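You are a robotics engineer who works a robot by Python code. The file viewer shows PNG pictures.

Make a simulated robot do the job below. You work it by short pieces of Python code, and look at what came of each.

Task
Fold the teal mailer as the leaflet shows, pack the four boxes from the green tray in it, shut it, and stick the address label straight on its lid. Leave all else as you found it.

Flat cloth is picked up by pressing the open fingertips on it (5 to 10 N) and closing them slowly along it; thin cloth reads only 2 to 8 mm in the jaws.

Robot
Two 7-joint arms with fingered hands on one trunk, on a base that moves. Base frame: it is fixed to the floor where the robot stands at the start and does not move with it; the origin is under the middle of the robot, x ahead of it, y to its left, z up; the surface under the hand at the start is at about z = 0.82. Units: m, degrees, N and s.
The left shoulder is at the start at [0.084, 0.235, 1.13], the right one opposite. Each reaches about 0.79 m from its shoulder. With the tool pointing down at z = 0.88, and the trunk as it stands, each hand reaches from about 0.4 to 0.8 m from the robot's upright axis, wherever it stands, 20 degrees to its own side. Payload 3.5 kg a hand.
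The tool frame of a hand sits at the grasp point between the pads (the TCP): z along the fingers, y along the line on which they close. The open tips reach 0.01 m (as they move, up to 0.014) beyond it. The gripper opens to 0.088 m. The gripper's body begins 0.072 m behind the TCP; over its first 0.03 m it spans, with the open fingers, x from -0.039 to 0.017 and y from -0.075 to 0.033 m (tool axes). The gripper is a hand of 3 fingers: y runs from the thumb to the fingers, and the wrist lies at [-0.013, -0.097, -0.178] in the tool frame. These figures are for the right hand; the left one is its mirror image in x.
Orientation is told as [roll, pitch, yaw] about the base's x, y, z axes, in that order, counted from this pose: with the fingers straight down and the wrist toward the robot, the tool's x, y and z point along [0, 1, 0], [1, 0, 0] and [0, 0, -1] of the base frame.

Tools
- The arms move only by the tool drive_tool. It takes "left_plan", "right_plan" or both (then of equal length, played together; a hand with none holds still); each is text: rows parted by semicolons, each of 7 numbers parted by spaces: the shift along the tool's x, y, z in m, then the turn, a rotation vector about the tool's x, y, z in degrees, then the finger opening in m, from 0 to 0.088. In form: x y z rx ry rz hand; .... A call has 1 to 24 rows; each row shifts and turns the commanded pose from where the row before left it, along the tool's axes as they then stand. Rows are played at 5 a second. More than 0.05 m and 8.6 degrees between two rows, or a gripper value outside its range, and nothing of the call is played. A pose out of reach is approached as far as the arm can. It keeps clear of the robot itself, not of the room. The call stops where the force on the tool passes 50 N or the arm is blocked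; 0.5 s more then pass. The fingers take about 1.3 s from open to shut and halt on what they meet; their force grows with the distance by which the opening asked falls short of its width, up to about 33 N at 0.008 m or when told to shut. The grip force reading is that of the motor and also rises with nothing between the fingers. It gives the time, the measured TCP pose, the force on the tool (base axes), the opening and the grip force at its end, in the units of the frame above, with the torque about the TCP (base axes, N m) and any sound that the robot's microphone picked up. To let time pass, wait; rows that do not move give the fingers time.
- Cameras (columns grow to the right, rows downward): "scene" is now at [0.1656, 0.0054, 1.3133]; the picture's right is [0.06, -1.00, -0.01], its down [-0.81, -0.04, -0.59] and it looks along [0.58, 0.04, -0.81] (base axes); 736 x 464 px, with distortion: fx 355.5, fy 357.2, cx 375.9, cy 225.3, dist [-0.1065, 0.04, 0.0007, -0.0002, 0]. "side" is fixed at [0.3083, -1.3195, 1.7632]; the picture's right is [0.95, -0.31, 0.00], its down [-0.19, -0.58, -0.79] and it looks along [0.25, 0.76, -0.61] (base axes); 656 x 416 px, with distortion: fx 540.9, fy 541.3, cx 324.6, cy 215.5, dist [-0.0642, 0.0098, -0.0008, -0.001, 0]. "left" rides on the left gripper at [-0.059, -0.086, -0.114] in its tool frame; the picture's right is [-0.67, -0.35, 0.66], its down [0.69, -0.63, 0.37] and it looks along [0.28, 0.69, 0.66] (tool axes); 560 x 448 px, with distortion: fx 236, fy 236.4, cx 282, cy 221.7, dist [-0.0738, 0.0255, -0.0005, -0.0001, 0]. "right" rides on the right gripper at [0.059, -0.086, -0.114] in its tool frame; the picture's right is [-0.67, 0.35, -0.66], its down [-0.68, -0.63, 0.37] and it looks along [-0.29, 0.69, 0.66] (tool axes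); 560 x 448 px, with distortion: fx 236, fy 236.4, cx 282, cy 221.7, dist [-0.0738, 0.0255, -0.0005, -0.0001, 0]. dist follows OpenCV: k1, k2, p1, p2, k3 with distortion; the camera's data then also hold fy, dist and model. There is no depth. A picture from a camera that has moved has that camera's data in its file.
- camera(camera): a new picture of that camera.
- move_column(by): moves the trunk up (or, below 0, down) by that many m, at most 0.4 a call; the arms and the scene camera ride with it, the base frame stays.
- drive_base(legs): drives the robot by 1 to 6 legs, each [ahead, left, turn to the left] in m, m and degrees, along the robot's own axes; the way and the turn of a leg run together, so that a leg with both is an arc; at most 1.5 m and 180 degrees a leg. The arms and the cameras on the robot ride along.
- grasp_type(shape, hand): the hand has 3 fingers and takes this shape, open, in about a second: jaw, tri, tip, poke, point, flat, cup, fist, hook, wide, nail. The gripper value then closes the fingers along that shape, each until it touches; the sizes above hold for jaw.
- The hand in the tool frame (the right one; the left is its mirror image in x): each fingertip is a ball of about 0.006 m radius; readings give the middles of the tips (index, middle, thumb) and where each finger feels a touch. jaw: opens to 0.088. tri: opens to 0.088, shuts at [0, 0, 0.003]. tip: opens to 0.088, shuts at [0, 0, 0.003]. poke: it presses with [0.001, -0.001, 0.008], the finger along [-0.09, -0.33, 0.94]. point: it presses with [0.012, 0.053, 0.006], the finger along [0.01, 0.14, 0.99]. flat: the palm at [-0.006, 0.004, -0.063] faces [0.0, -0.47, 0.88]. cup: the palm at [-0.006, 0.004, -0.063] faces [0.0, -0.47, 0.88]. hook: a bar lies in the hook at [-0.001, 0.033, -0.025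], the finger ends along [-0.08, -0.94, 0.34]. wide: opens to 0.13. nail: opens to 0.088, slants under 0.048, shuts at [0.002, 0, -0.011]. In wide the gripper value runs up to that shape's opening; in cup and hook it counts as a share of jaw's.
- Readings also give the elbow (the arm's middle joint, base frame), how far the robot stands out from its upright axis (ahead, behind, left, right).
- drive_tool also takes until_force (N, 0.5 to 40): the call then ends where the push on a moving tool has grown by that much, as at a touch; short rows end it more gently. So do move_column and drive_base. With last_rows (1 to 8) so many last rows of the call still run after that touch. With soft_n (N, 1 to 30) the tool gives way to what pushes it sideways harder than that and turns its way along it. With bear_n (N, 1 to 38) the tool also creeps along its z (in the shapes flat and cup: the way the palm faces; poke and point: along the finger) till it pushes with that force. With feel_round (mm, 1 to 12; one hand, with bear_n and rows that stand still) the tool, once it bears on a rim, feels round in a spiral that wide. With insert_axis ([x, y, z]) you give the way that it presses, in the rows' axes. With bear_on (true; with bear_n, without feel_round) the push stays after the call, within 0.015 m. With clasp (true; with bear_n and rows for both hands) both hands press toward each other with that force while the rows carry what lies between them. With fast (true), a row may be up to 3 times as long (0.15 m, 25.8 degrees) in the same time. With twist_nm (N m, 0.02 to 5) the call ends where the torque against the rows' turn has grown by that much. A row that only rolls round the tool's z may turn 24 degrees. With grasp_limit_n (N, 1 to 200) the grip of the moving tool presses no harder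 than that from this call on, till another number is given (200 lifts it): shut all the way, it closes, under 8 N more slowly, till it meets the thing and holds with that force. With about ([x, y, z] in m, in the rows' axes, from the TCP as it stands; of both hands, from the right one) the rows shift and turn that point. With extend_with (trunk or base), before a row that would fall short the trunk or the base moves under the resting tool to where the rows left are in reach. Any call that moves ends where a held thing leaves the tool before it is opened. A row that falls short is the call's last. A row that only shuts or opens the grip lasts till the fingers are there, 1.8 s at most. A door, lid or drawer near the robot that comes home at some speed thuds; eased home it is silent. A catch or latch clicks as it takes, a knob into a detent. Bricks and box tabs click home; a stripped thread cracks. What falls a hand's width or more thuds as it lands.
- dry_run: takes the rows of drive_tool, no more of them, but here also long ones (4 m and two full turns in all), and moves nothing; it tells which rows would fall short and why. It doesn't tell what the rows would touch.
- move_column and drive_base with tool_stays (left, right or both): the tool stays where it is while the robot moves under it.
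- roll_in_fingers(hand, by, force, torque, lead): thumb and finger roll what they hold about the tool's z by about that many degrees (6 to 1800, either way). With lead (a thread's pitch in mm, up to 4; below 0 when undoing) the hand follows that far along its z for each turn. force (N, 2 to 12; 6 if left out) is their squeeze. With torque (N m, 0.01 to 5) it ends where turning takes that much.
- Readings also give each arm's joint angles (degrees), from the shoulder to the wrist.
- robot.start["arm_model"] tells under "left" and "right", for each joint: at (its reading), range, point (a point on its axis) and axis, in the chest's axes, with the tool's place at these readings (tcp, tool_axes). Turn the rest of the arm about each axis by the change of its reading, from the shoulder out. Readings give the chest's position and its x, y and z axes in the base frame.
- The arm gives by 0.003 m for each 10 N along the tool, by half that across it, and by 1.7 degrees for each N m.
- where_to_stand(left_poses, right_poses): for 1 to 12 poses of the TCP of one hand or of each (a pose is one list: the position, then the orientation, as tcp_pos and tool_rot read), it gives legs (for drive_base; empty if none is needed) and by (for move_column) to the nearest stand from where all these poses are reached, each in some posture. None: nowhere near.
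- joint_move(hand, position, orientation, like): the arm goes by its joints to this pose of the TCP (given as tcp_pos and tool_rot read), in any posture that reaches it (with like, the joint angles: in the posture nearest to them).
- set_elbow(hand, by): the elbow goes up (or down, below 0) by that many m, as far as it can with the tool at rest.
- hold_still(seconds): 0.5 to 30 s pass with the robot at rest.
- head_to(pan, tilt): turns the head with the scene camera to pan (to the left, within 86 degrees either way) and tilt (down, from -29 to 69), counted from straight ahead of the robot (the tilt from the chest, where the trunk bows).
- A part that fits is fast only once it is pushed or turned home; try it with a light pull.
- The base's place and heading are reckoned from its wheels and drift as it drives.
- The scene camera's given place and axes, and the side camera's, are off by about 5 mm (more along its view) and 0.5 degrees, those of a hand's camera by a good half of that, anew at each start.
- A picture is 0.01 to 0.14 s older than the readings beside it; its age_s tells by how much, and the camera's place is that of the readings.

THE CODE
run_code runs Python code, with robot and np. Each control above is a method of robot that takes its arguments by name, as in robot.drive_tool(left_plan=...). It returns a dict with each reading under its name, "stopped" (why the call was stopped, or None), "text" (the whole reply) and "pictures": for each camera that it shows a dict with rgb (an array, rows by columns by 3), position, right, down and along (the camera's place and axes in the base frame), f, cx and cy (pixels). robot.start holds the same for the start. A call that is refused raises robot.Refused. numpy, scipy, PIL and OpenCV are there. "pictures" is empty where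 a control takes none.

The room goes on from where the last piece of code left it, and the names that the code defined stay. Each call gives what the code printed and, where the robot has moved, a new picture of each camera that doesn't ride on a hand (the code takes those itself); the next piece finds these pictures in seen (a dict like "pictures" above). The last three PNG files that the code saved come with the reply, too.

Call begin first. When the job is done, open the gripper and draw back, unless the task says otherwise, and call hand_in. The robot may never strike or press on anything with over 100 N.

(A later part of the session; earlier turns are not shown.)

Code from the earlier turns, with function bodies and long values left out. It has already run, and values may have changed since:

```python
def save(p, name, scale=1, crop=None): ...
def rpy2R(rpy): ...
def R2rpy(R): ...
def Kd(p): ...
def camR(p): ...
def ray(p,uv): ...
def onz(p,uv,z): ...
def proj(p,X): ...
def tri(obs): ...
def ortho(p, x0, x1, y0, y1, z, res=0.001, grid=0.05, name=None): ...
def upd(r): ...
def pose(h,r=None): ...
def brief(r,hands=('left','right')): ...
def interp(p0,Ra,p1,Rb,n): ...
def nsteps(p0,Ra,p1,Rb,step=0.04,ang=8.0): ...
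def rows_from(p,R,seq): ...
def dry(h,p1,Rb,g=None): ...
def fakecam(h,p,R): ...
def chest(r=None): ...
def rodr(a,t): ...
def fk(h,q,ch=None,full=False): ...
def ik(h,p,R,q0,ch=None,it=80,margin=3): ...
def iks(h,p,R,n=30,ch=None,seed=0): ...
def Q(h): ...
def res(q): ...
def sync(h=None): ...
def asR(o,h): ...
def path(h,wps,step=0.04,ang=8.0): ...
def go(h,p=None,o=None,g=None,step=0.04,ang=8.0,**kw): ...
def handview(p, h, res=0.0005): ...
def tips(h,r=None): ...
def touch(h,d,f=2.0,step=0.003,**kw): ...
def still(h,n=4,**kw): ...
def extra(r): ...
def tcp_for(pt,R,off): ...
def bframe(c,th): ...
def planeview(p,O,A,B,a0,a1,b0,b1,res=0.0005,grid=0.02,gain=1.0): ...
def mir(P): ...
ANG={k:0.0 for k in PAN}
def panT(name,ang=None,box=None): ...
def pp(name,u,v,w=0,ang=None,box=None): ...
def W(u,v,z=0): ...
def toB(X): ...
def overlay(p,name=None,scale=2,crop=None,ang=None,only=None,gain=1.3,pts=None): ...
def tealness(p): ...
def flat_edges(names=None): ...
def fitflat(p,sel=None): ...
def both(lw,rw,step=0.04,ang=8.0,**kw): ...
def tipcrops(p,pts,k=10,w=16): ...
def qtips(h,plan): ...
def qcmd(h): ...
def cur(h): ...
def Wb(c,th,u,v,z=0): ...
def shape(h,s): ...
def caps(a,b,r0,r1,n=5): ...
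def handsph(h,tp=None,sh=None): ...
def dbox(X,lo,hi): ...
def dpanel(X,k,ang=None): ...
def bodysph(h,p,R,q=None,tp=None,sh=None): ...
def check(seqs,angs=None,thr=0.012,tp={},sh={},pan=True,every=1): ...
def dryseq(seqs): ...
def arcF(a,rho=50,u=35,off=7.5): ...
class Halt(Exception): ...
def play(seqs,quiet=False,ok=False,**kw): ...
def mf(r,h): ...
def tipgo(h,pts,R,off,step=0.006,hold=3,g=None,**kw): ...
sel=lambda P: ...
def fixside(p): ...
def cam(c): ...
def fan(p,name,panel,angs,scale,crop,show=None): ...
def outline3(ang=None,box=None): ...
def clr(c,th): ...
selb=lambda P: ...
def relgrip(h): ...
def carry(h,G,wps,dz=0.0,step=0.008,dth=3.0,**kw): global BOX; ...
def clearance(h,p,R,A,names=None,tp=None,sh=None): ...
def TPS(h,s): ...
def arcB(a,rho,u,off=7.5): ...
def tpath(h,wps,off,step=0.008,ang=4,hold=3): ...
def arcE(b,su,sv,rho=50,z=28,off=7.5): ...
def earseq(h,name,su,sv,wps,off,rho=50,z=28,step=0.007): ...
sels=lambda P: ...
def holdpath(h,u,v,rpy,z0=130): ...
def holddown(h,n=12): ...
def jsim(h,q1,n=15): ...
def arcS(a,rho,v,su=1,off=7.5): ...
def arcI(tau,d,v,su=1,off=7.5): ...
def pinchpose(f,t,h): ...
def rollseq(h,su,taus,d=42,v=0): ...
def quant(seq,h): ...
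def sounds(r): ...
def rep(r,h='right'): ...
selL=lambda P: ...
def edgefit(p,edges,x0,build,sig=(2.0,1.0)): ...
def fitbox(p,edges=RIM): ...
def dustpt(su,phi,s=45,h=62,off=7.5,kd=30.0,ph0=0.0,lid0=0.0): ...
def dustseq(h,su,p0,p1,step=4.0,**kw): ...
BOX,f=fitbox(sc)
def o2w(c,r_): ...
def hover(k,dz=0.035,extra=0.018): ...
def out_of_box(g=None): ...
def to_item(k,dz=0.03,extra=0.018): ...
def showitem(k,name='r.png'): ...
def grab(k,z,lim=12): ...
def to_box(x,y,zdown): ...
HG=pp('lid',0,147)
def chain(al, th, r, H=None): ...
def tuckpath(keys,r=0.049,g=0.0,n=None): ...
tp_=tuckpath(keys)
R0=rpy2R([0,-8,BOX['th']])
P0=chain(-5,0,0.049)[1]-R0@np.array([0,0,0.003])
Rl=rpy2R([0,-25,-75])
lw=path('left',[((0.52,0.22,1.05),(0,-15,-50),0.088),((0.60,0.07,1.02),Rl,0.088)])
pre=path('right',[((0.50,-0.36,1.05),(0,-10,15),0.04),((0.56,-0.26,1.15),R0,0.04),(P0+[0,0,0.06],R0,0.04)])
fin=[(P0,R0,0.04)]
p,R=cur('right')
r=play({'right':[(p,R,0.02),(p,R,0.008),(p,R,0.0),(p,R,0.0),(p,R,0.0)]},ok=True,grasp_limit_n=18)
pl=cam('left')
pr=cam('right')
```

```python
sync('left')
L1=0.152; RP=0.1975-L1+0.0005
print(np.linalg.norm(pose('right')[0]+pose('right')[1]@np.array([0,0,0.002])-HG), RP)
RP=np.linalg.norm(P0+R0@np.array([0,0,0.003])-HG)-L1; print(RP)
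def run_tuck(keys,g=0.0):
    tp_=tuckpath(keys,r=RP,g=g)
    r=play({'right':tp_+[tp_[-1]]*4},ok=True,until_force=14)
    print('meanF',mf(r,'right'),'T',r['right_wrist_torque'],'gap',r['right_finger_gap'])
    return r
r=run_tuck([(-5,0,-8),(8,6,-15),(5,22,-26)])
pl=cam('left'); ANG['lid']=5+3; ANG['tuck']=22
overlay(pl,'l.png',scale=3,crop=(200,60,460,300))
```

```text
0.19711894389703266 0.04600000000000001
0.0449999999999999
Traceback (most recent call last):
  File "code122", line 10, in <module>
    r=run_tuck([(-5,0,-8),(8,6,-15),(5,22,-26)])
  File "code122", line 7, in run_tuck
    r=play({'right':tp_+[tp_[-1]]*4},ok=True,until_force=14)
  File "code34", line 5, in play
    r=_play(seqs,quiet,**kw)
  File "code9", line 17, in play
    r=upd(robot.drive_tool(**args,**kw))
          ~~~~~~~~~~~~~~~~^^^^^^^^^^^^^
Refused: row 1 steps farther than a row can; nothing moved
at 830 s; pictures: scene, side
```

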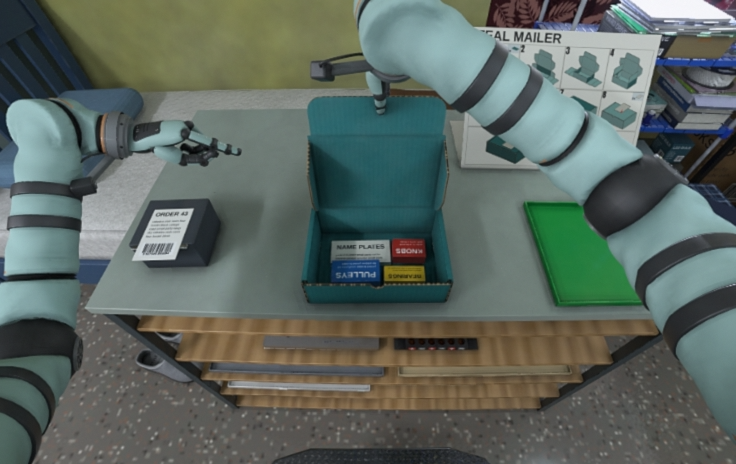

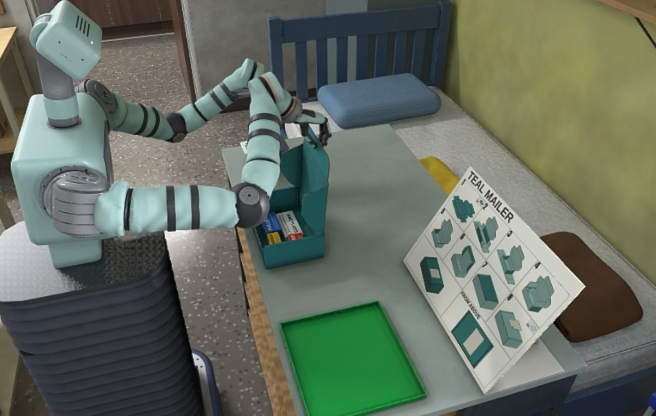

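```python
import types
def names(code):
    s=set(code.co_names)
    for c in code.co_consts:
        if isinstance(c,types.CodeType): s|=names(c)
    return s
G_=globals()
mine=['R0','L1','HG','chain','P0','B2','f','am','keys','tp_','pre','fin','lw','Rl','seq','g','z','RP','s','k','v','j','x','pit','grab','to_box','p','R','r','sc','pl','pr']
for n,o in list(G_.items()):
    if isinstance(o,types.FunctionType) and o.__globals__ is G_:
        hit=[m for m in mine if m in names(o.__code__)]
        if hit: print(n,hit)
```

```text
rpy2R ['R0']
R2rpy ['R0']
fitflat ['x']
edgefit ['x']
chain ['L1', 'HG']
tuckpath ['chain']
run_tuck ['RP']
at 830 s; pictures: none, as the robot has not moved
```

```python
RPIN=R0.copy()
R0=np.array([[0,1,0],[1,0,0],[0,0,-1.]])
print(np.round(rpy2R([0,-75,0]),4))
r=upd(robot.hold_still(seconds=0.5)); sync('left')
print(R2rpy(cur('left')[1]), R2rpy(pose('left')[1]), R2rpy(cur('right')[1]), R2rpy(pose('right')[1]), cur('right')[0], pose('right')[0])
assert abs(R2rpy(cur('right')[1])[1]+8)<0.5
r=run_tuck([(-5,0,-8),(8,6,-15),(5,22,-26)])
pl=cam('left'); ANG['lid']=5+3; ANG['tuck']=22
overlay(pl,'l.png',scale=3,crop=(200,60,460,300))
```

```text
[[ 0.      0.2588  0.9659]
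 [ 1.      0.      0.    ]
 [ 0.      0.9659 -0.2588]]
[ -0.344  -32.9982 -74.1842] [ -0.6 -32.7 -74.1] [-0.  -8.   0.7] [ 0.1 -7.7  0.6] [ 0.6508 -0.1853  1.0911] [ 0.6496 -0.1855  1.0904]
t=834.3 stopped=None
 R p=[0.5968, -0.1867, 1.0873] rot=[0.2, -26.0, 0.8] F=[1.1, -0.7, 5.2] T=[0.0, 0.05, -0.04] gap=0.0016 gf=18.1
  >> left_mean force: [-0.01, 0.02, -0.15]
  >> right_mean force: [-0.67, -0.18, 4.61]
  >> right_touch: [[0.0037, 0.0014, 0.0019], [-0.0079, 0.0013, 0.0018], [0.0004, -0.0021, 0.002]]
  >> right joints allow a turn about the tool's z of: [30.0, -320.0]
meanF [-0.67 -0.18  4.61] T [0.0, 0.05, -0.04] gap 0.0016
at 834 s; pictures: scene, side, l.png
```

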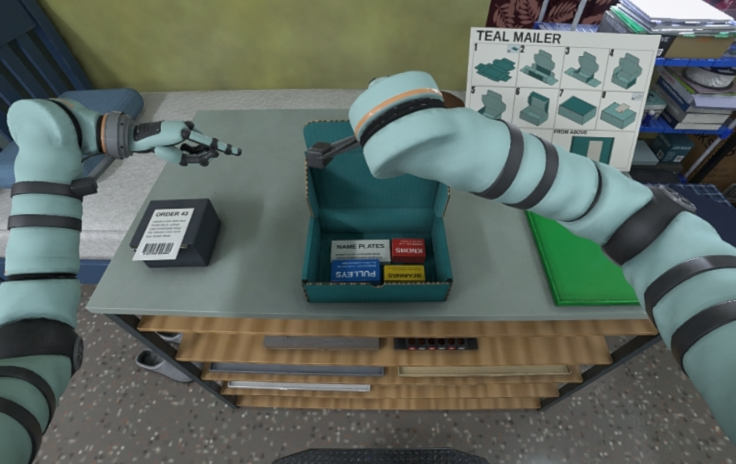

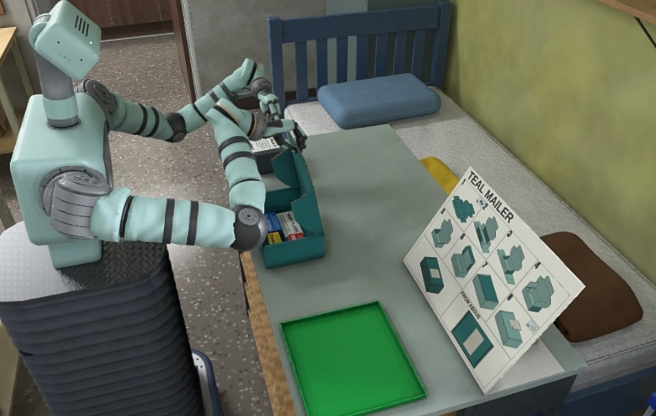

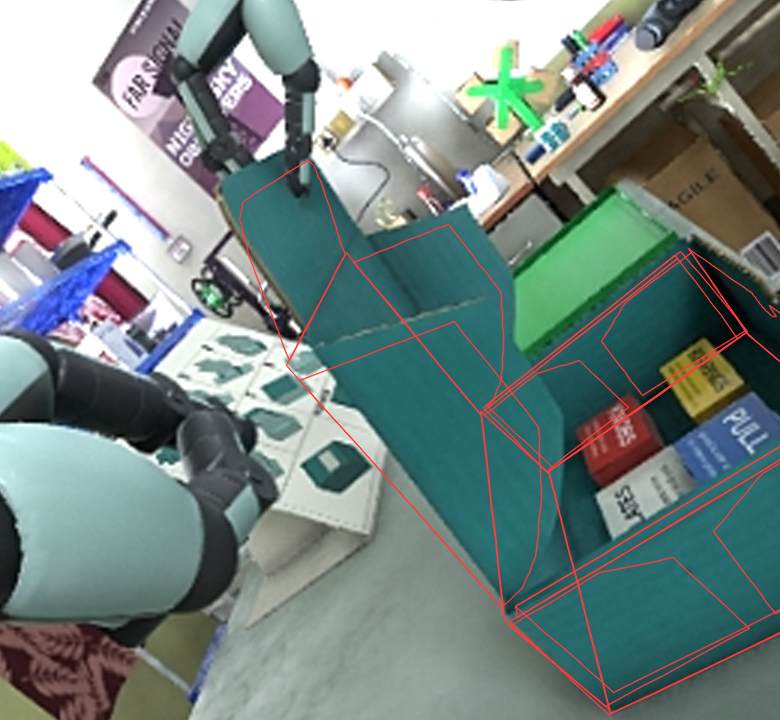

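```python
r=run_tuck([(5,22,-26),(2,40,-36),(-3,58,-48)])
pl=cam('left'); ANG['lid']=-3+3; ANG['tuck']=58
overlay(pl,'l.png',scale=3,crop=(200,60,460,300))
```

```text
t=836.5 stopped=stopped in row 8 (right hand): the force on the tool changed by as much as was asked; the commanded pose now lies on the row's line, as far along as the tool got
 R p=[0.5948, -0.1872, 1.0861] rot=[0.1, -40.4, 0.5] F=[-0.7, -1.4, 4.4] T=[0.02, 0.11, -0.04] gap=0.0010 gf=18.5
  >> right_touch: [[0.0083, 0.0032, 0.0022], [-0.0113, 0.0029, 0.0019], [0.0011, -0.0001, 0.0023]]
  >> right joints allow a turn about the tool's z of: [60.0, -90.0]
  >> stopped in row 8 (right hand): the force on the tool changed by as much as was asked; the commanded pose now lies on the row's line, as far along as the tool got
meanF [-0.7 -1.4  4.4] T [0.02, 0.11, -0.04] gap 0.001
at 837 s; pictures: scene, side, l.png
```

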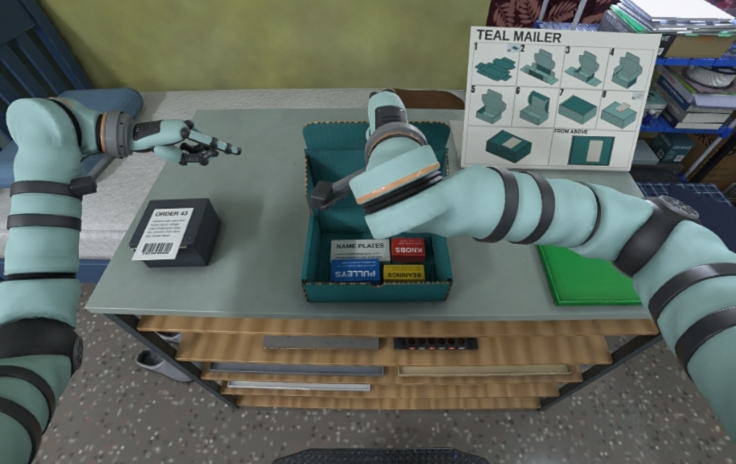

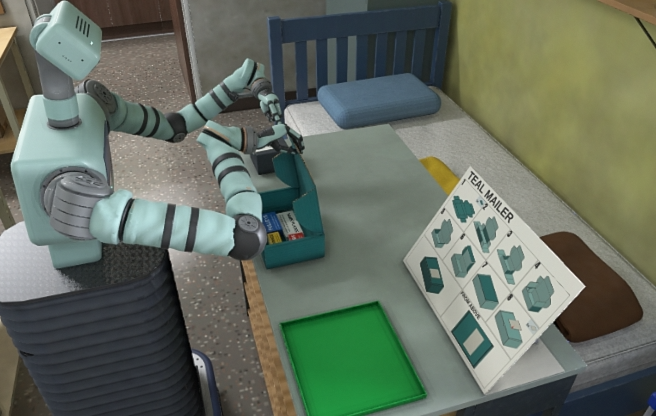

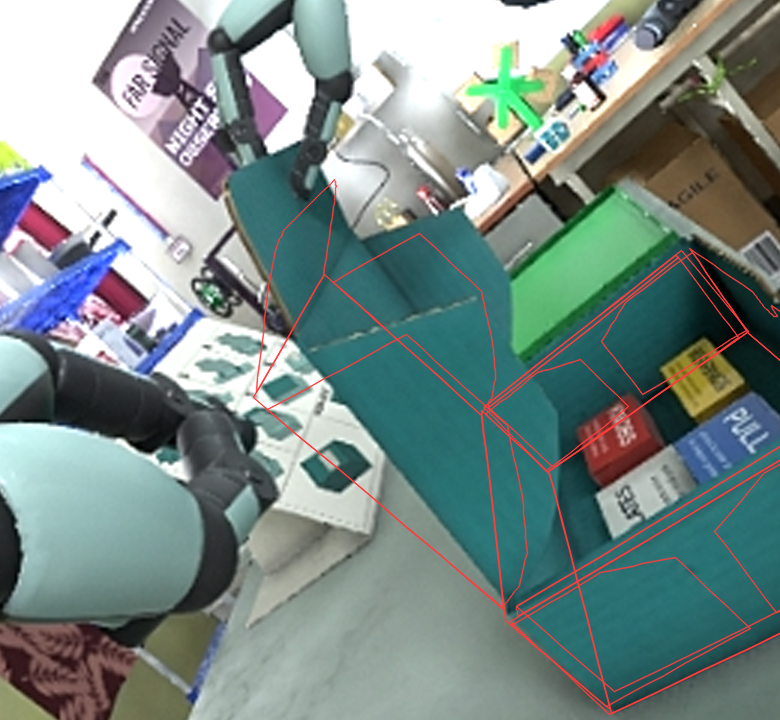

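```python
def polar(p,R):
    P=p+R@np.array([0,0,0.003]); d=P-HG
    return np.degrees(np.arctan2(-d[0],d[2])), np.hypot(d[0],d[2])*1000, R2rpy(R)[1]
def frompolar(phi,D,pit):
    R=rpy2R([0,pit,BOX['th']]); a=np.radians(phi); y=np.radians(BOX['th'])
    P=HG+D/1000*(-np.sin(a)*np.array([np.cos(y),np.sin(y),0])+np.cos(a)*np.array([0,0,1.]))
    return P-R@np.array([0,0,0.003]),R
def th_of(D,r=45,L=152): return np.degrees(np.arccos(np.clip((D*D-r*r-L*L)/(2*r*L),-1,1)))
def pstep(phi,D,pit,n=3,lim=None):
    a0=polar(*cur('right')); rows=[]
    for i in range(1,n+1):
        s=i/n; p,R=frompolar(a0[0]+(phi-a0[0])*s,a0[1]+(D-a0[1])*s,a0[2]+(pit-a0[2])*s); rows.append((p,R,0.0))
    kw={} if lim is None else dict(grasp_limit_n=lim)
    r=play({'right':rows+[rows[-1]]*5},ok=True,quiet=True,**kw)
    m=polar(*pose('right')); F=mf(r,'right')
    print('cmd',np.round([phi,D,pit],1),'meas',np.round(m,1),'th~%.0f'%th_of(m[1]),'F',np.round(F,1),'T',r['right_wrist_torque'],'gap',r['right_finger_gap'],r['stopped'],'tips',np.round(np.array(r['right_fingertips'])[:,1:]*1000,1).tolist())
    return r,F
print(polar(*cur('right')),polar(*pose('right')), Q('right'))
for phi,D,pit in [(10.5,194,-44),(10,192,-47),(9.5,190,-50),(9,187.5,-53)]:
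    r,F=pstep(phi,D,pit,lim=25)
    if np.linalg.norm(F)>18 or r['stopped']: break
pl=cam('left'); th=th_of(polar(*pose('right'))[1]); ANG['tuck']=th; ANG['lid']=polar(*pose('right'))[0]-np.degrees(np.arctan2(45*np.sin(np.radians(th)),152+45*np.cos(np.radians(th))))+3
overlay(pl,'l.png',scale=3,crop=(200,60,460,300))
```

```text
(np.float64(11.30393892978712), np.float64(191.4048717774605), np.float64(-40.82096178632586)) (np.float64(11.009986303150093), np.float64(195.51128965053908), np.float64(-40.39999999999999)) [  72.4   29.3  -58.2  117.4   39.7 -123.   118.2]
cmd [ 10.5 194.  -44. ] meas [ 10.6 194.6 -43.6] th~21 F [-0.8  1.1  1. ] T [-0.04, 0.19, -0.05] gap 0.0001 None tips [[6.2, 4.0], [6.5, 4.5], [-2.5, 1.1]]
cmd [ 10 192 -47] meas [ 10.1 192.5 -46.7] th~29 F [-1.4  0.1  2.8] T [0.0, 0.21, -0.06] gap 0.0009 None tips [[6.2, 4.0], [5.8, 4.1], [-3.2, 0.4]]
cmd [  9.5 190.  -50. ] meas [ 10.1 191.9 -50. ] th~31 F [-1.5  1.2  5.1] T [-0.01, 0.15, -0.04] gap 0.0013 None tips [[6.3, 3.0], [6.2, 4.1], [-3.0, -0.1]]
cmd [  9.  187.5 -53. ] meas [  9.  190.4 -52.6] th~35 F [-1.8 -0.3  6.2] T [0.04, 0.17, -0.01] gap 0.0005 None tips [[5.8, 3.8], [7.5, 4.1], [-1.4, 0.3]]
at 844 s; pictures: scene, side, l.png
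```

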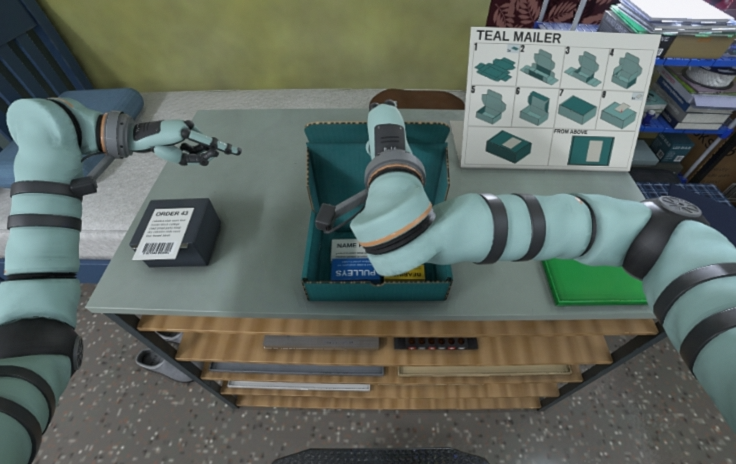

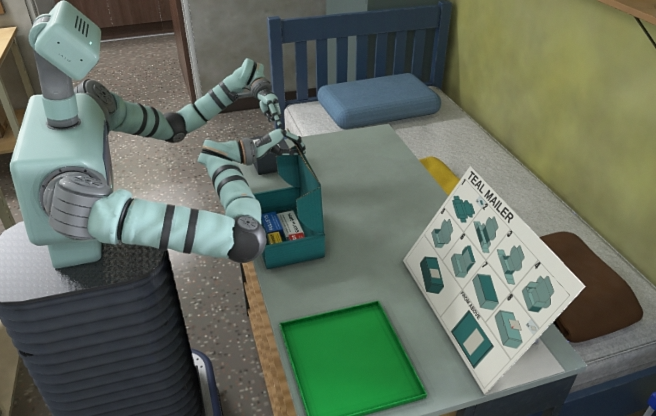

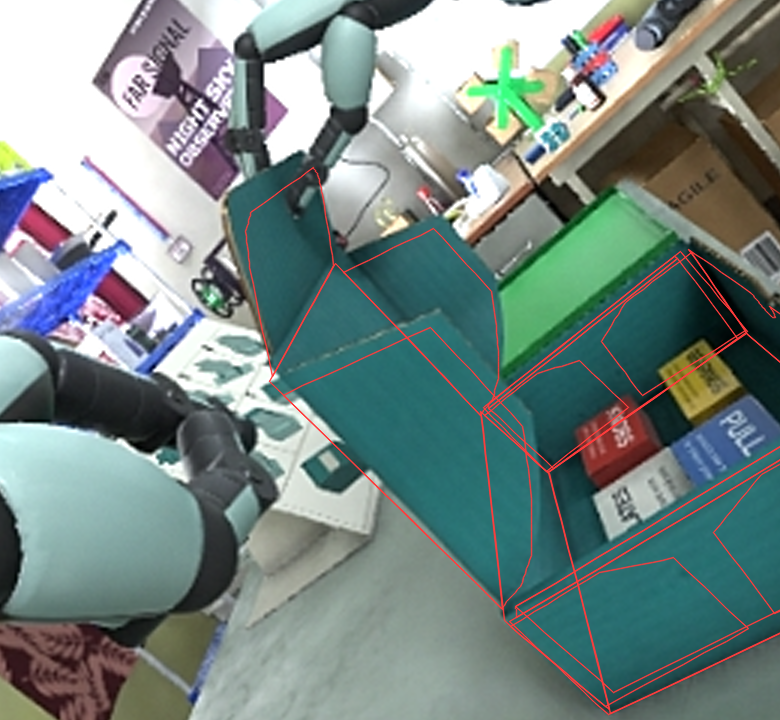

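```python
def showchain(crop=(200,60,460,300)):
    pl=cam('left'); m=polar(*pose('right')); th=th_of(m[1]); ANG['tuck']=th; ANG['lid']=m[0]-np.degrees(np.arctan2(45*np.sin(np.radians(th)),152+45*np.cos(np.radians(th))))+3
    overlay(pl,'l.png',scale=3,crop=crop); return pl
for phi,D,pit in [(8,184.5,-56),(7.5,181,-59),(7,177,-62),(6.5,173,-65),(6,169,-68)]:
    r,F=pstep(phi,D,pit)
    if np.linalg.norm(F)>16 or r['stopped']: break
pl=showchain(); print(Q('right'))
```

```text
cmd [  8.  184.5 -56. ] meas [  8.3 186.1 -55.8] th~46 F [-1.6 -0.   8. ] T [0.03, 0.1, 0.0] gap 0.0009 None tips [[6.3, 3.6], [7.0, 4.8], [-1.4, 0.3]]
cmd [  7.5 181.  -59. ] meas [  8.  184.8 -59. ] th~49 F [-1.7 -0.4  8.9] T [-0.04, 0.03, 0.0] gap 0.0008 None tips [[6.3, 3.6], [6.5, 3.3], [-1.4, 0.3]]
cmd [  7 177 -62] meas [  7.1 180.5 -62.5] th~57 F [-1.7  0.2  9. ] T [0.0, -0.02, 0.04] gap 0.0003 None tips [[6.3, 3.6], [7.1, 3.6], [-1.4, 0.4]]
cmd [  6.5 173.  -65. ] meas [  6.8 177.6 -65.4] th~62 F [-1.4  0.5  9.2] T [-0.02, -0.04, 0.01] gap 0.0002 None tips [[6.3, 3.6], [6.9, 4.1], [-1.4, 0.4]]
cmd [  6 169 -68] meas [  6.4 172.5 -68.4] th~70 F [-0.9  0.6  8.5] T [0.02, -0.08, 0.05] gap 0.0003 None tips [[6.3, 3.6], [6.9, 4.1], [-1.4, 0.4]]
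[  72.2   30.7  -79.2  109.7    1.7 -115.9  132.9]
at 853 s; pictures: scene, side, l.png
```

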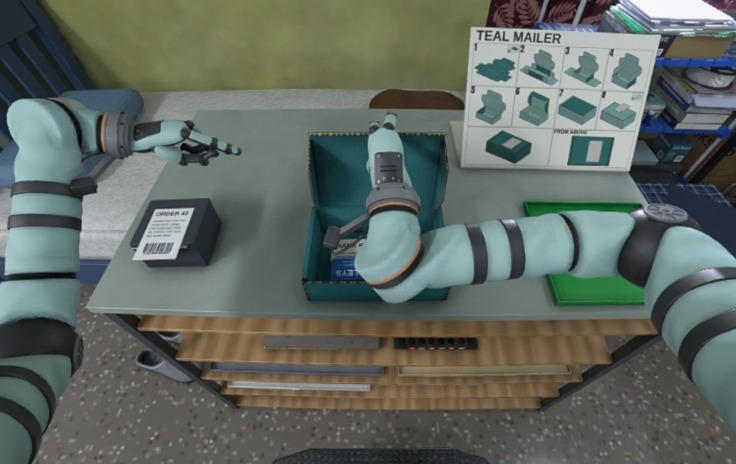

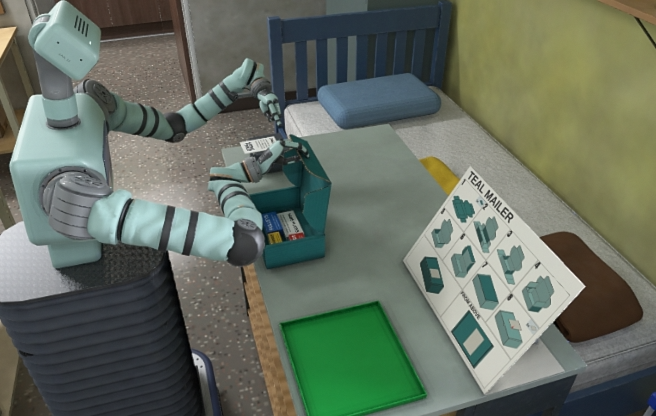

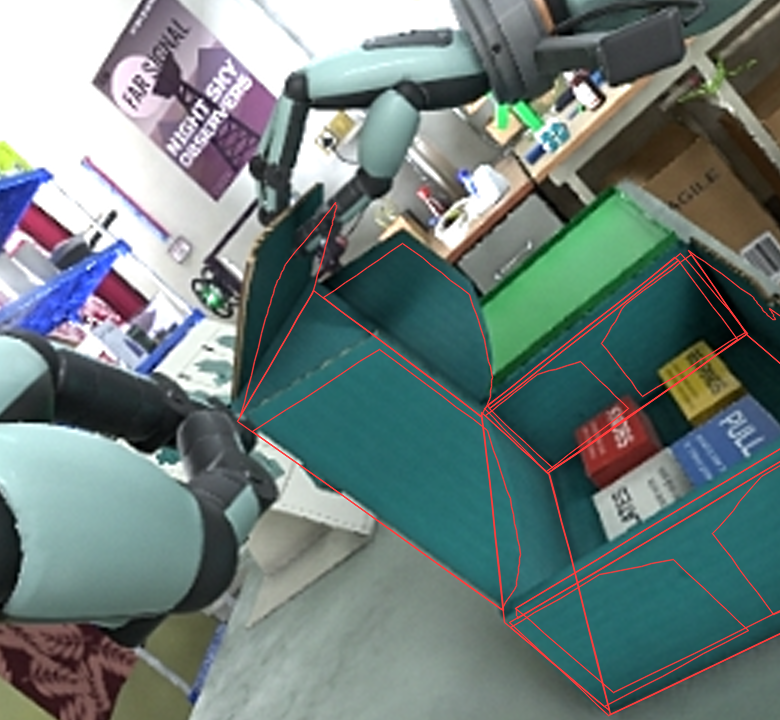

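```python
import cv2
from PIL import Image
def zoom(p,crop,name,scale=6,gamma=0.6,pts=None):
    x0,y0,x1,y1=crop
    im=cv2.resize(p['rgb'][y0:y1,x0:x1],None,fx=scale,fy=scale,interpolation=cv2.INTER_CUBIC)
    im=(255*(im/255.)**gamma).astype(np.uint8).copy()
    if pts is not None:
        for P in pts:
            q=np.ravel(proj(p,np.array(P))); cv2.circle(im,(int((q[0]-x0+.5)*scale),int((q[1]-y0+.5)*scale)),4,(255,0,255),1)
    Image.fromarray(im).save(name)
r=still('right',3); print(r['right_touch'])
zoom(pl,(265,85,365,210),'l.png',7,pts=tips('right'))
pr=cam('right'); zoom(pr,(100,60,420,400),'r.png',3,pts=tips('right'))
```

```text
[[0.0059, 0.0044, 0.0027], [-0.0123, 0.0038, 0.0027], [-0.001, 0.0011, 0.0015]]
at 854 s; pictures: scene, side, l.png, r.png
```

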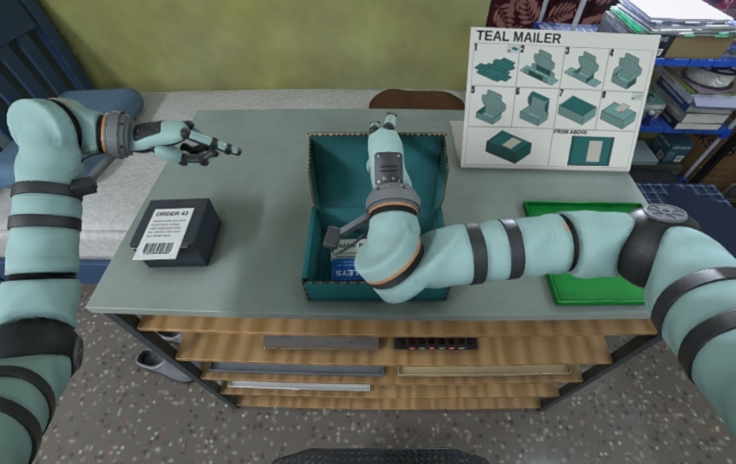

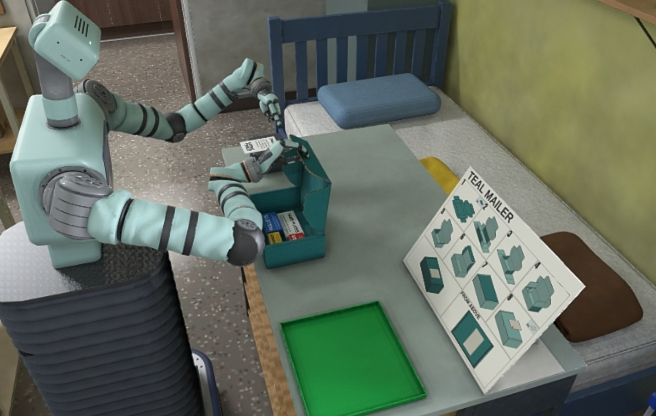

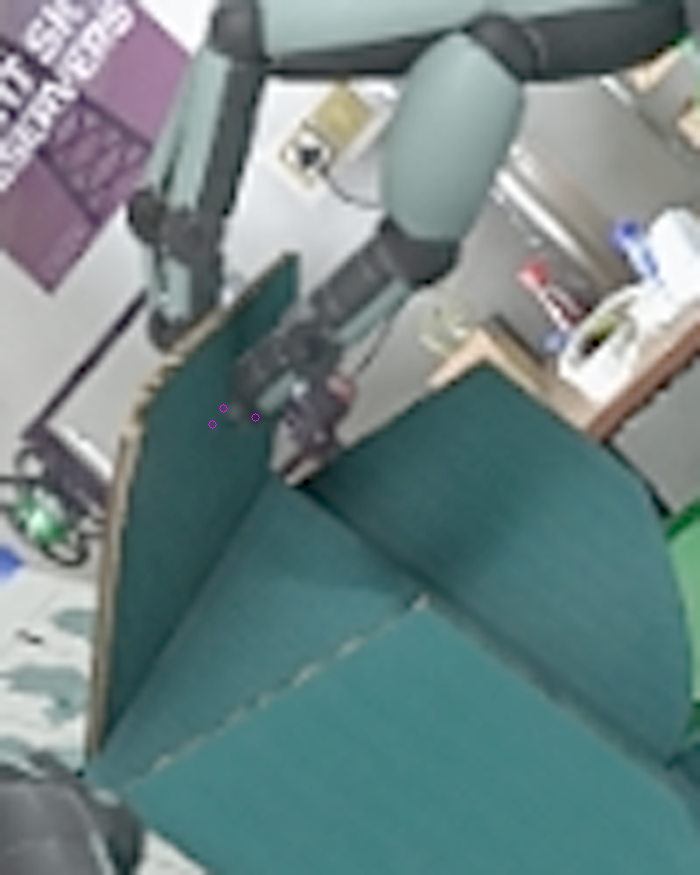

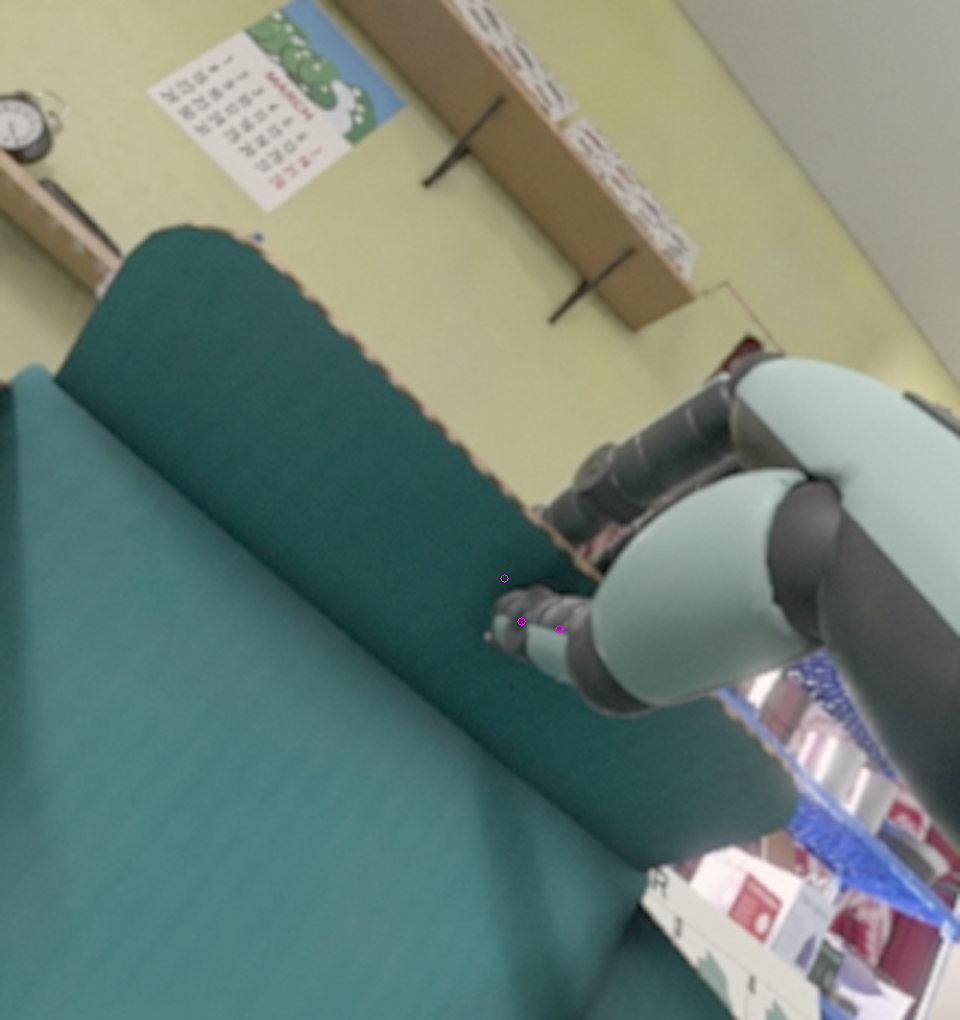

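```python
for phi,D,pit in [(5.5,164,-72),(5,159,-76),(5,154,-79),(5,149.5,-82)]:
    r,F=pstep(phi,D,pit)
    if np.linalg.norm(F)>16 or r['stopped']: break
pl=showchain(); print(Q('right'))
pr=cam('right'); overlay(pr,'r.png',scale=2)
```

```text
cmd [  5.5 164.  -72. ] meas [  6.  166.3 -72.4] th~79 F [-1.1  0.3  7.2] T [0.01, -0.09, 0.02] gap 0.0002 None tips [[6.3, 3.6], [6.9, 4.1], [-1.4, 0.4]]
cmd [  5 159 -76] meas [  5.7 160.2 -76.3] th~88 F [-1.1  0.2  6.7] T [-0.01, -0.07, 0.01] gap 0.0 None tips [[6.3, 3.6], [6.9, 2.9], [-3.5, 0.6]]
cmd [  5 154 -79] meas [  5.5 155.8 -79.2] th~94 F [-0.9  0.1  5.9] T [0.04, -0.09, 0.02] gap 0.0 None tips [[5.7, 4.2], [6.9, 2.9], [-3.5, 0.6]]
cmd [  5.  149.5 -82. ] meas [  5.1 151.6 -82.5] th~99 F [-0.8  0.2  5.3] T [-0.02, -0.08, 0.03] gap 0.0001 None tips [[5.7, 4.2], [5.4, 3.3], [-4.1, 0.0]]
[  70.    27.3  -86.8   98.6  -14.3 -118.7  143.6]
at 861 s; pictures: scene, side, l.png, r.png
```

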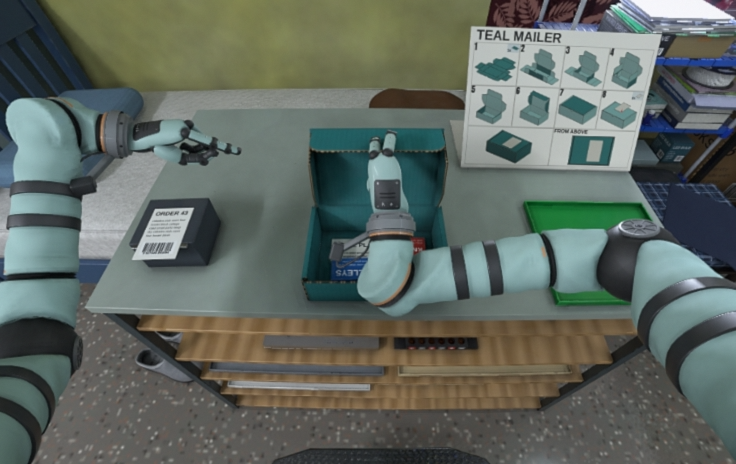

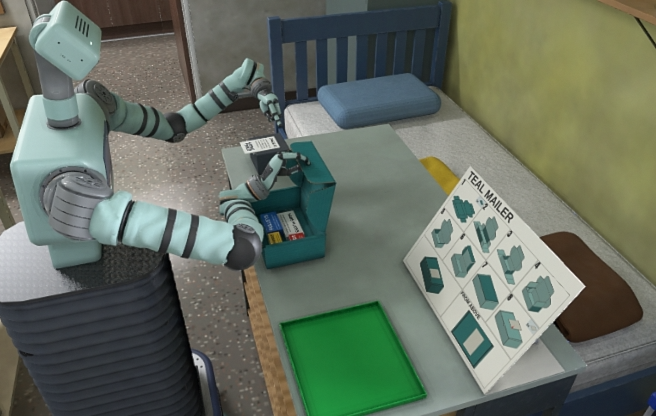

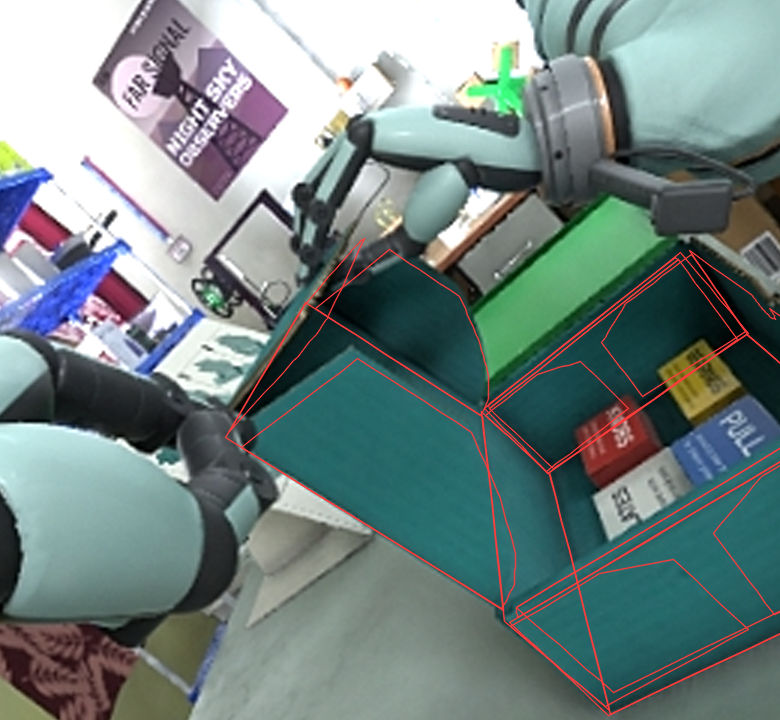

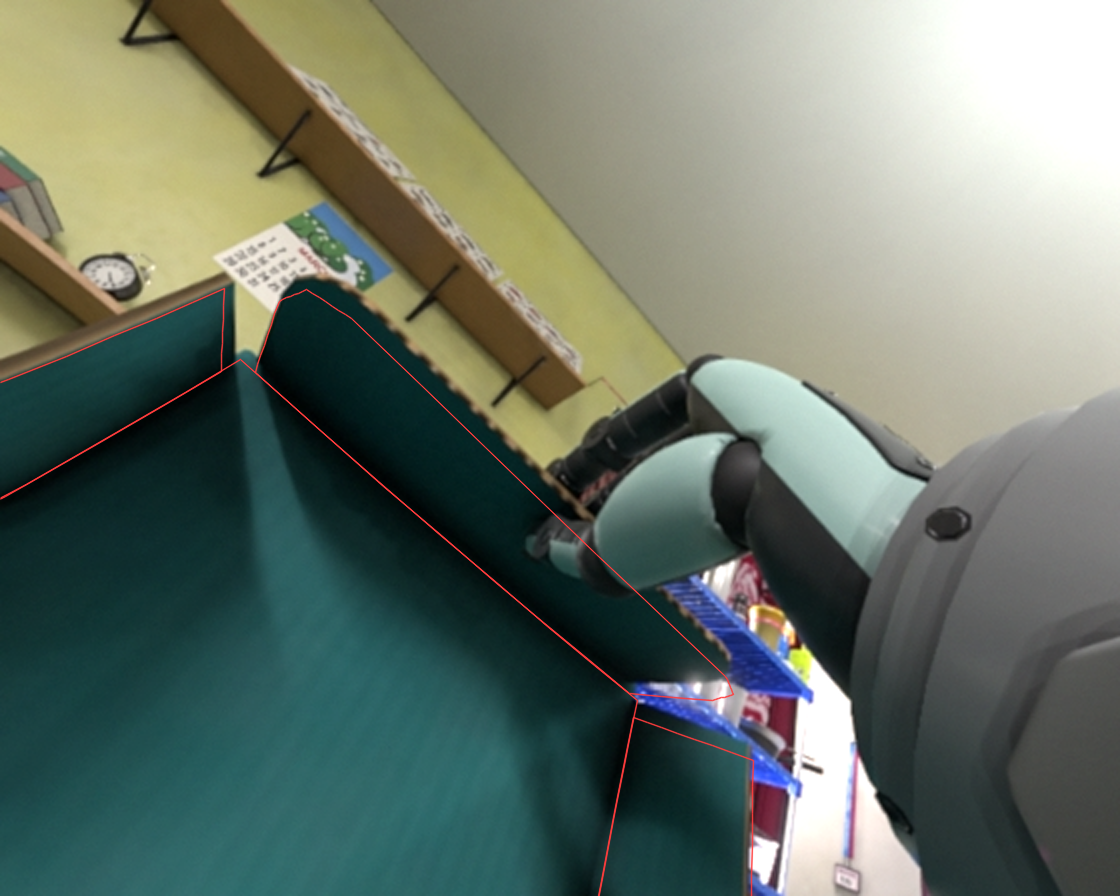

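```python
for phi,D,pit in [(5.5,155,-77),(6,161,-72),(6.5,167,-66),(7,172,-61),(7.5,177,-56)]:
    r,F=pstep(phi,D,pit,lim=12)
    if F[2]<0.4 or r['stopped']: break
pl=showchain()
```

```text
cmd [  5.5 155.  -77. ] meas [  6.  156.3 -77.4] th~93 F [-0.7  0.4  2.8] T [0.01, -0.03, 0.01] gap 0.001 None tips [[6.0, 2.9], [6.4, 3.8], [-5.2, 1.8]]
cmd [  6 161 -72] meas [  6.2 162.2 -71.9] th~85 F [-0.6 -0.4  2.3] T [-0.02, -0.04, 0.02] gap 0.002 None tips [[5.2, 3.0], [6.2, 3.7], [-4.9, 0.9]]
cmd [  6.5 167.  -66. ] meas [  6.8 168.2 -66.2] th~77 F [-0.2  0.   1.7] T [0.0, 0.0, -0.03] gap 0.0 None tips [[5.7, 3.7], [5.8, 3.8], [-4.6, 1.7]]
cmd [  7 172 -61] meas [  7.2 171.7 -61.1] th~71 F [ 0.2 -0.6  0.1] T [-0.03, 0.01, 0.0] gap 0.0003 None tips [[4.7, 4.4], [5.6, 3.7], [-4.6, 1.7]]
at 868 s; pictures: scene, side, l.png
```

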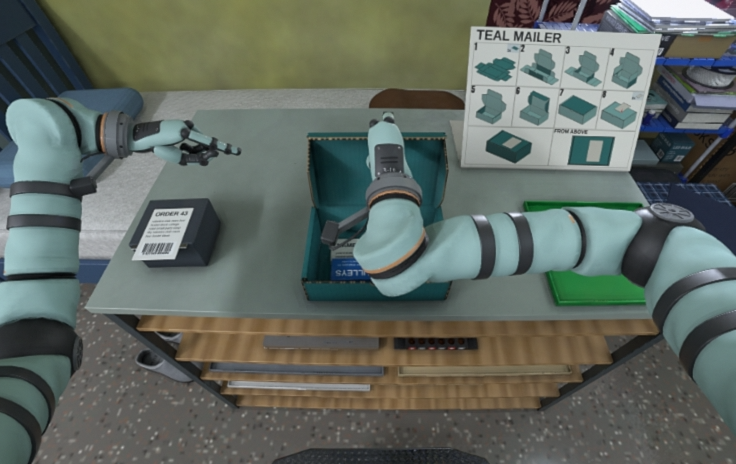

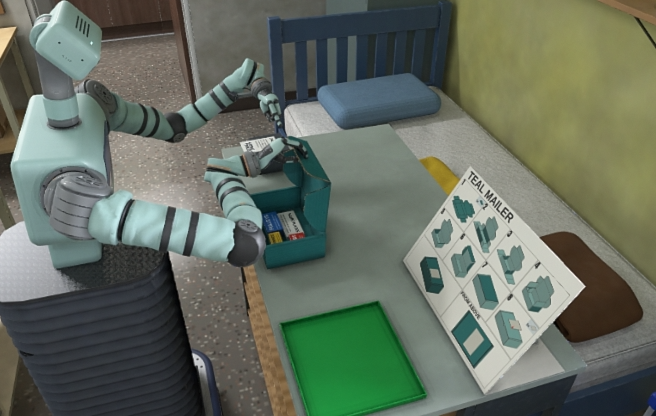

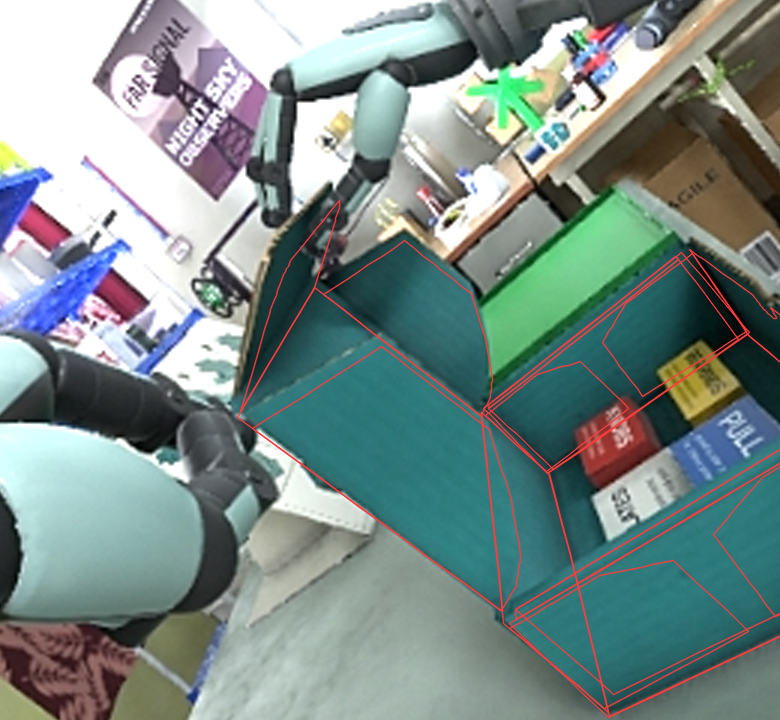

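```python
p,R=cur('right')
play({'right':[(p,R,0.012),(p,R,0.025),(p,R,0.04),(p,R,0.04)]},ok=True,quiet=True)
p2=p-R[:,2]*0.06
r=play({'right':path('right',[(p2,R,0.04),((0.53,-0.22,1.10),(0,-25,0.7),0.04)],step=0.02)})
sync('right')
pl=cam('left'); pr=cam('right'); sc=cam('scene'); sd=cam('side')
ANG['tuck']=65; ANG['lid']=-2
overlay(pl,'l.png',scale=3,crop=(230,90,560,320)); overlay(pr,'r.png',scale=2)
```

```text
t=872.3 stopped=None
 R p=[0.531, -0.2196, 1.099] rot=[0.2, -24.7, 1.0] F=[-0.1, -0.2, -0.3] T=[-0.01, -0.02, -0.02] gap=0.0392 gf=0.0
  >> right joints allow a turn about the tool's z of: [30.0, -330.0]
at 872 s; pictures: scene, side, l.png, r.png
```

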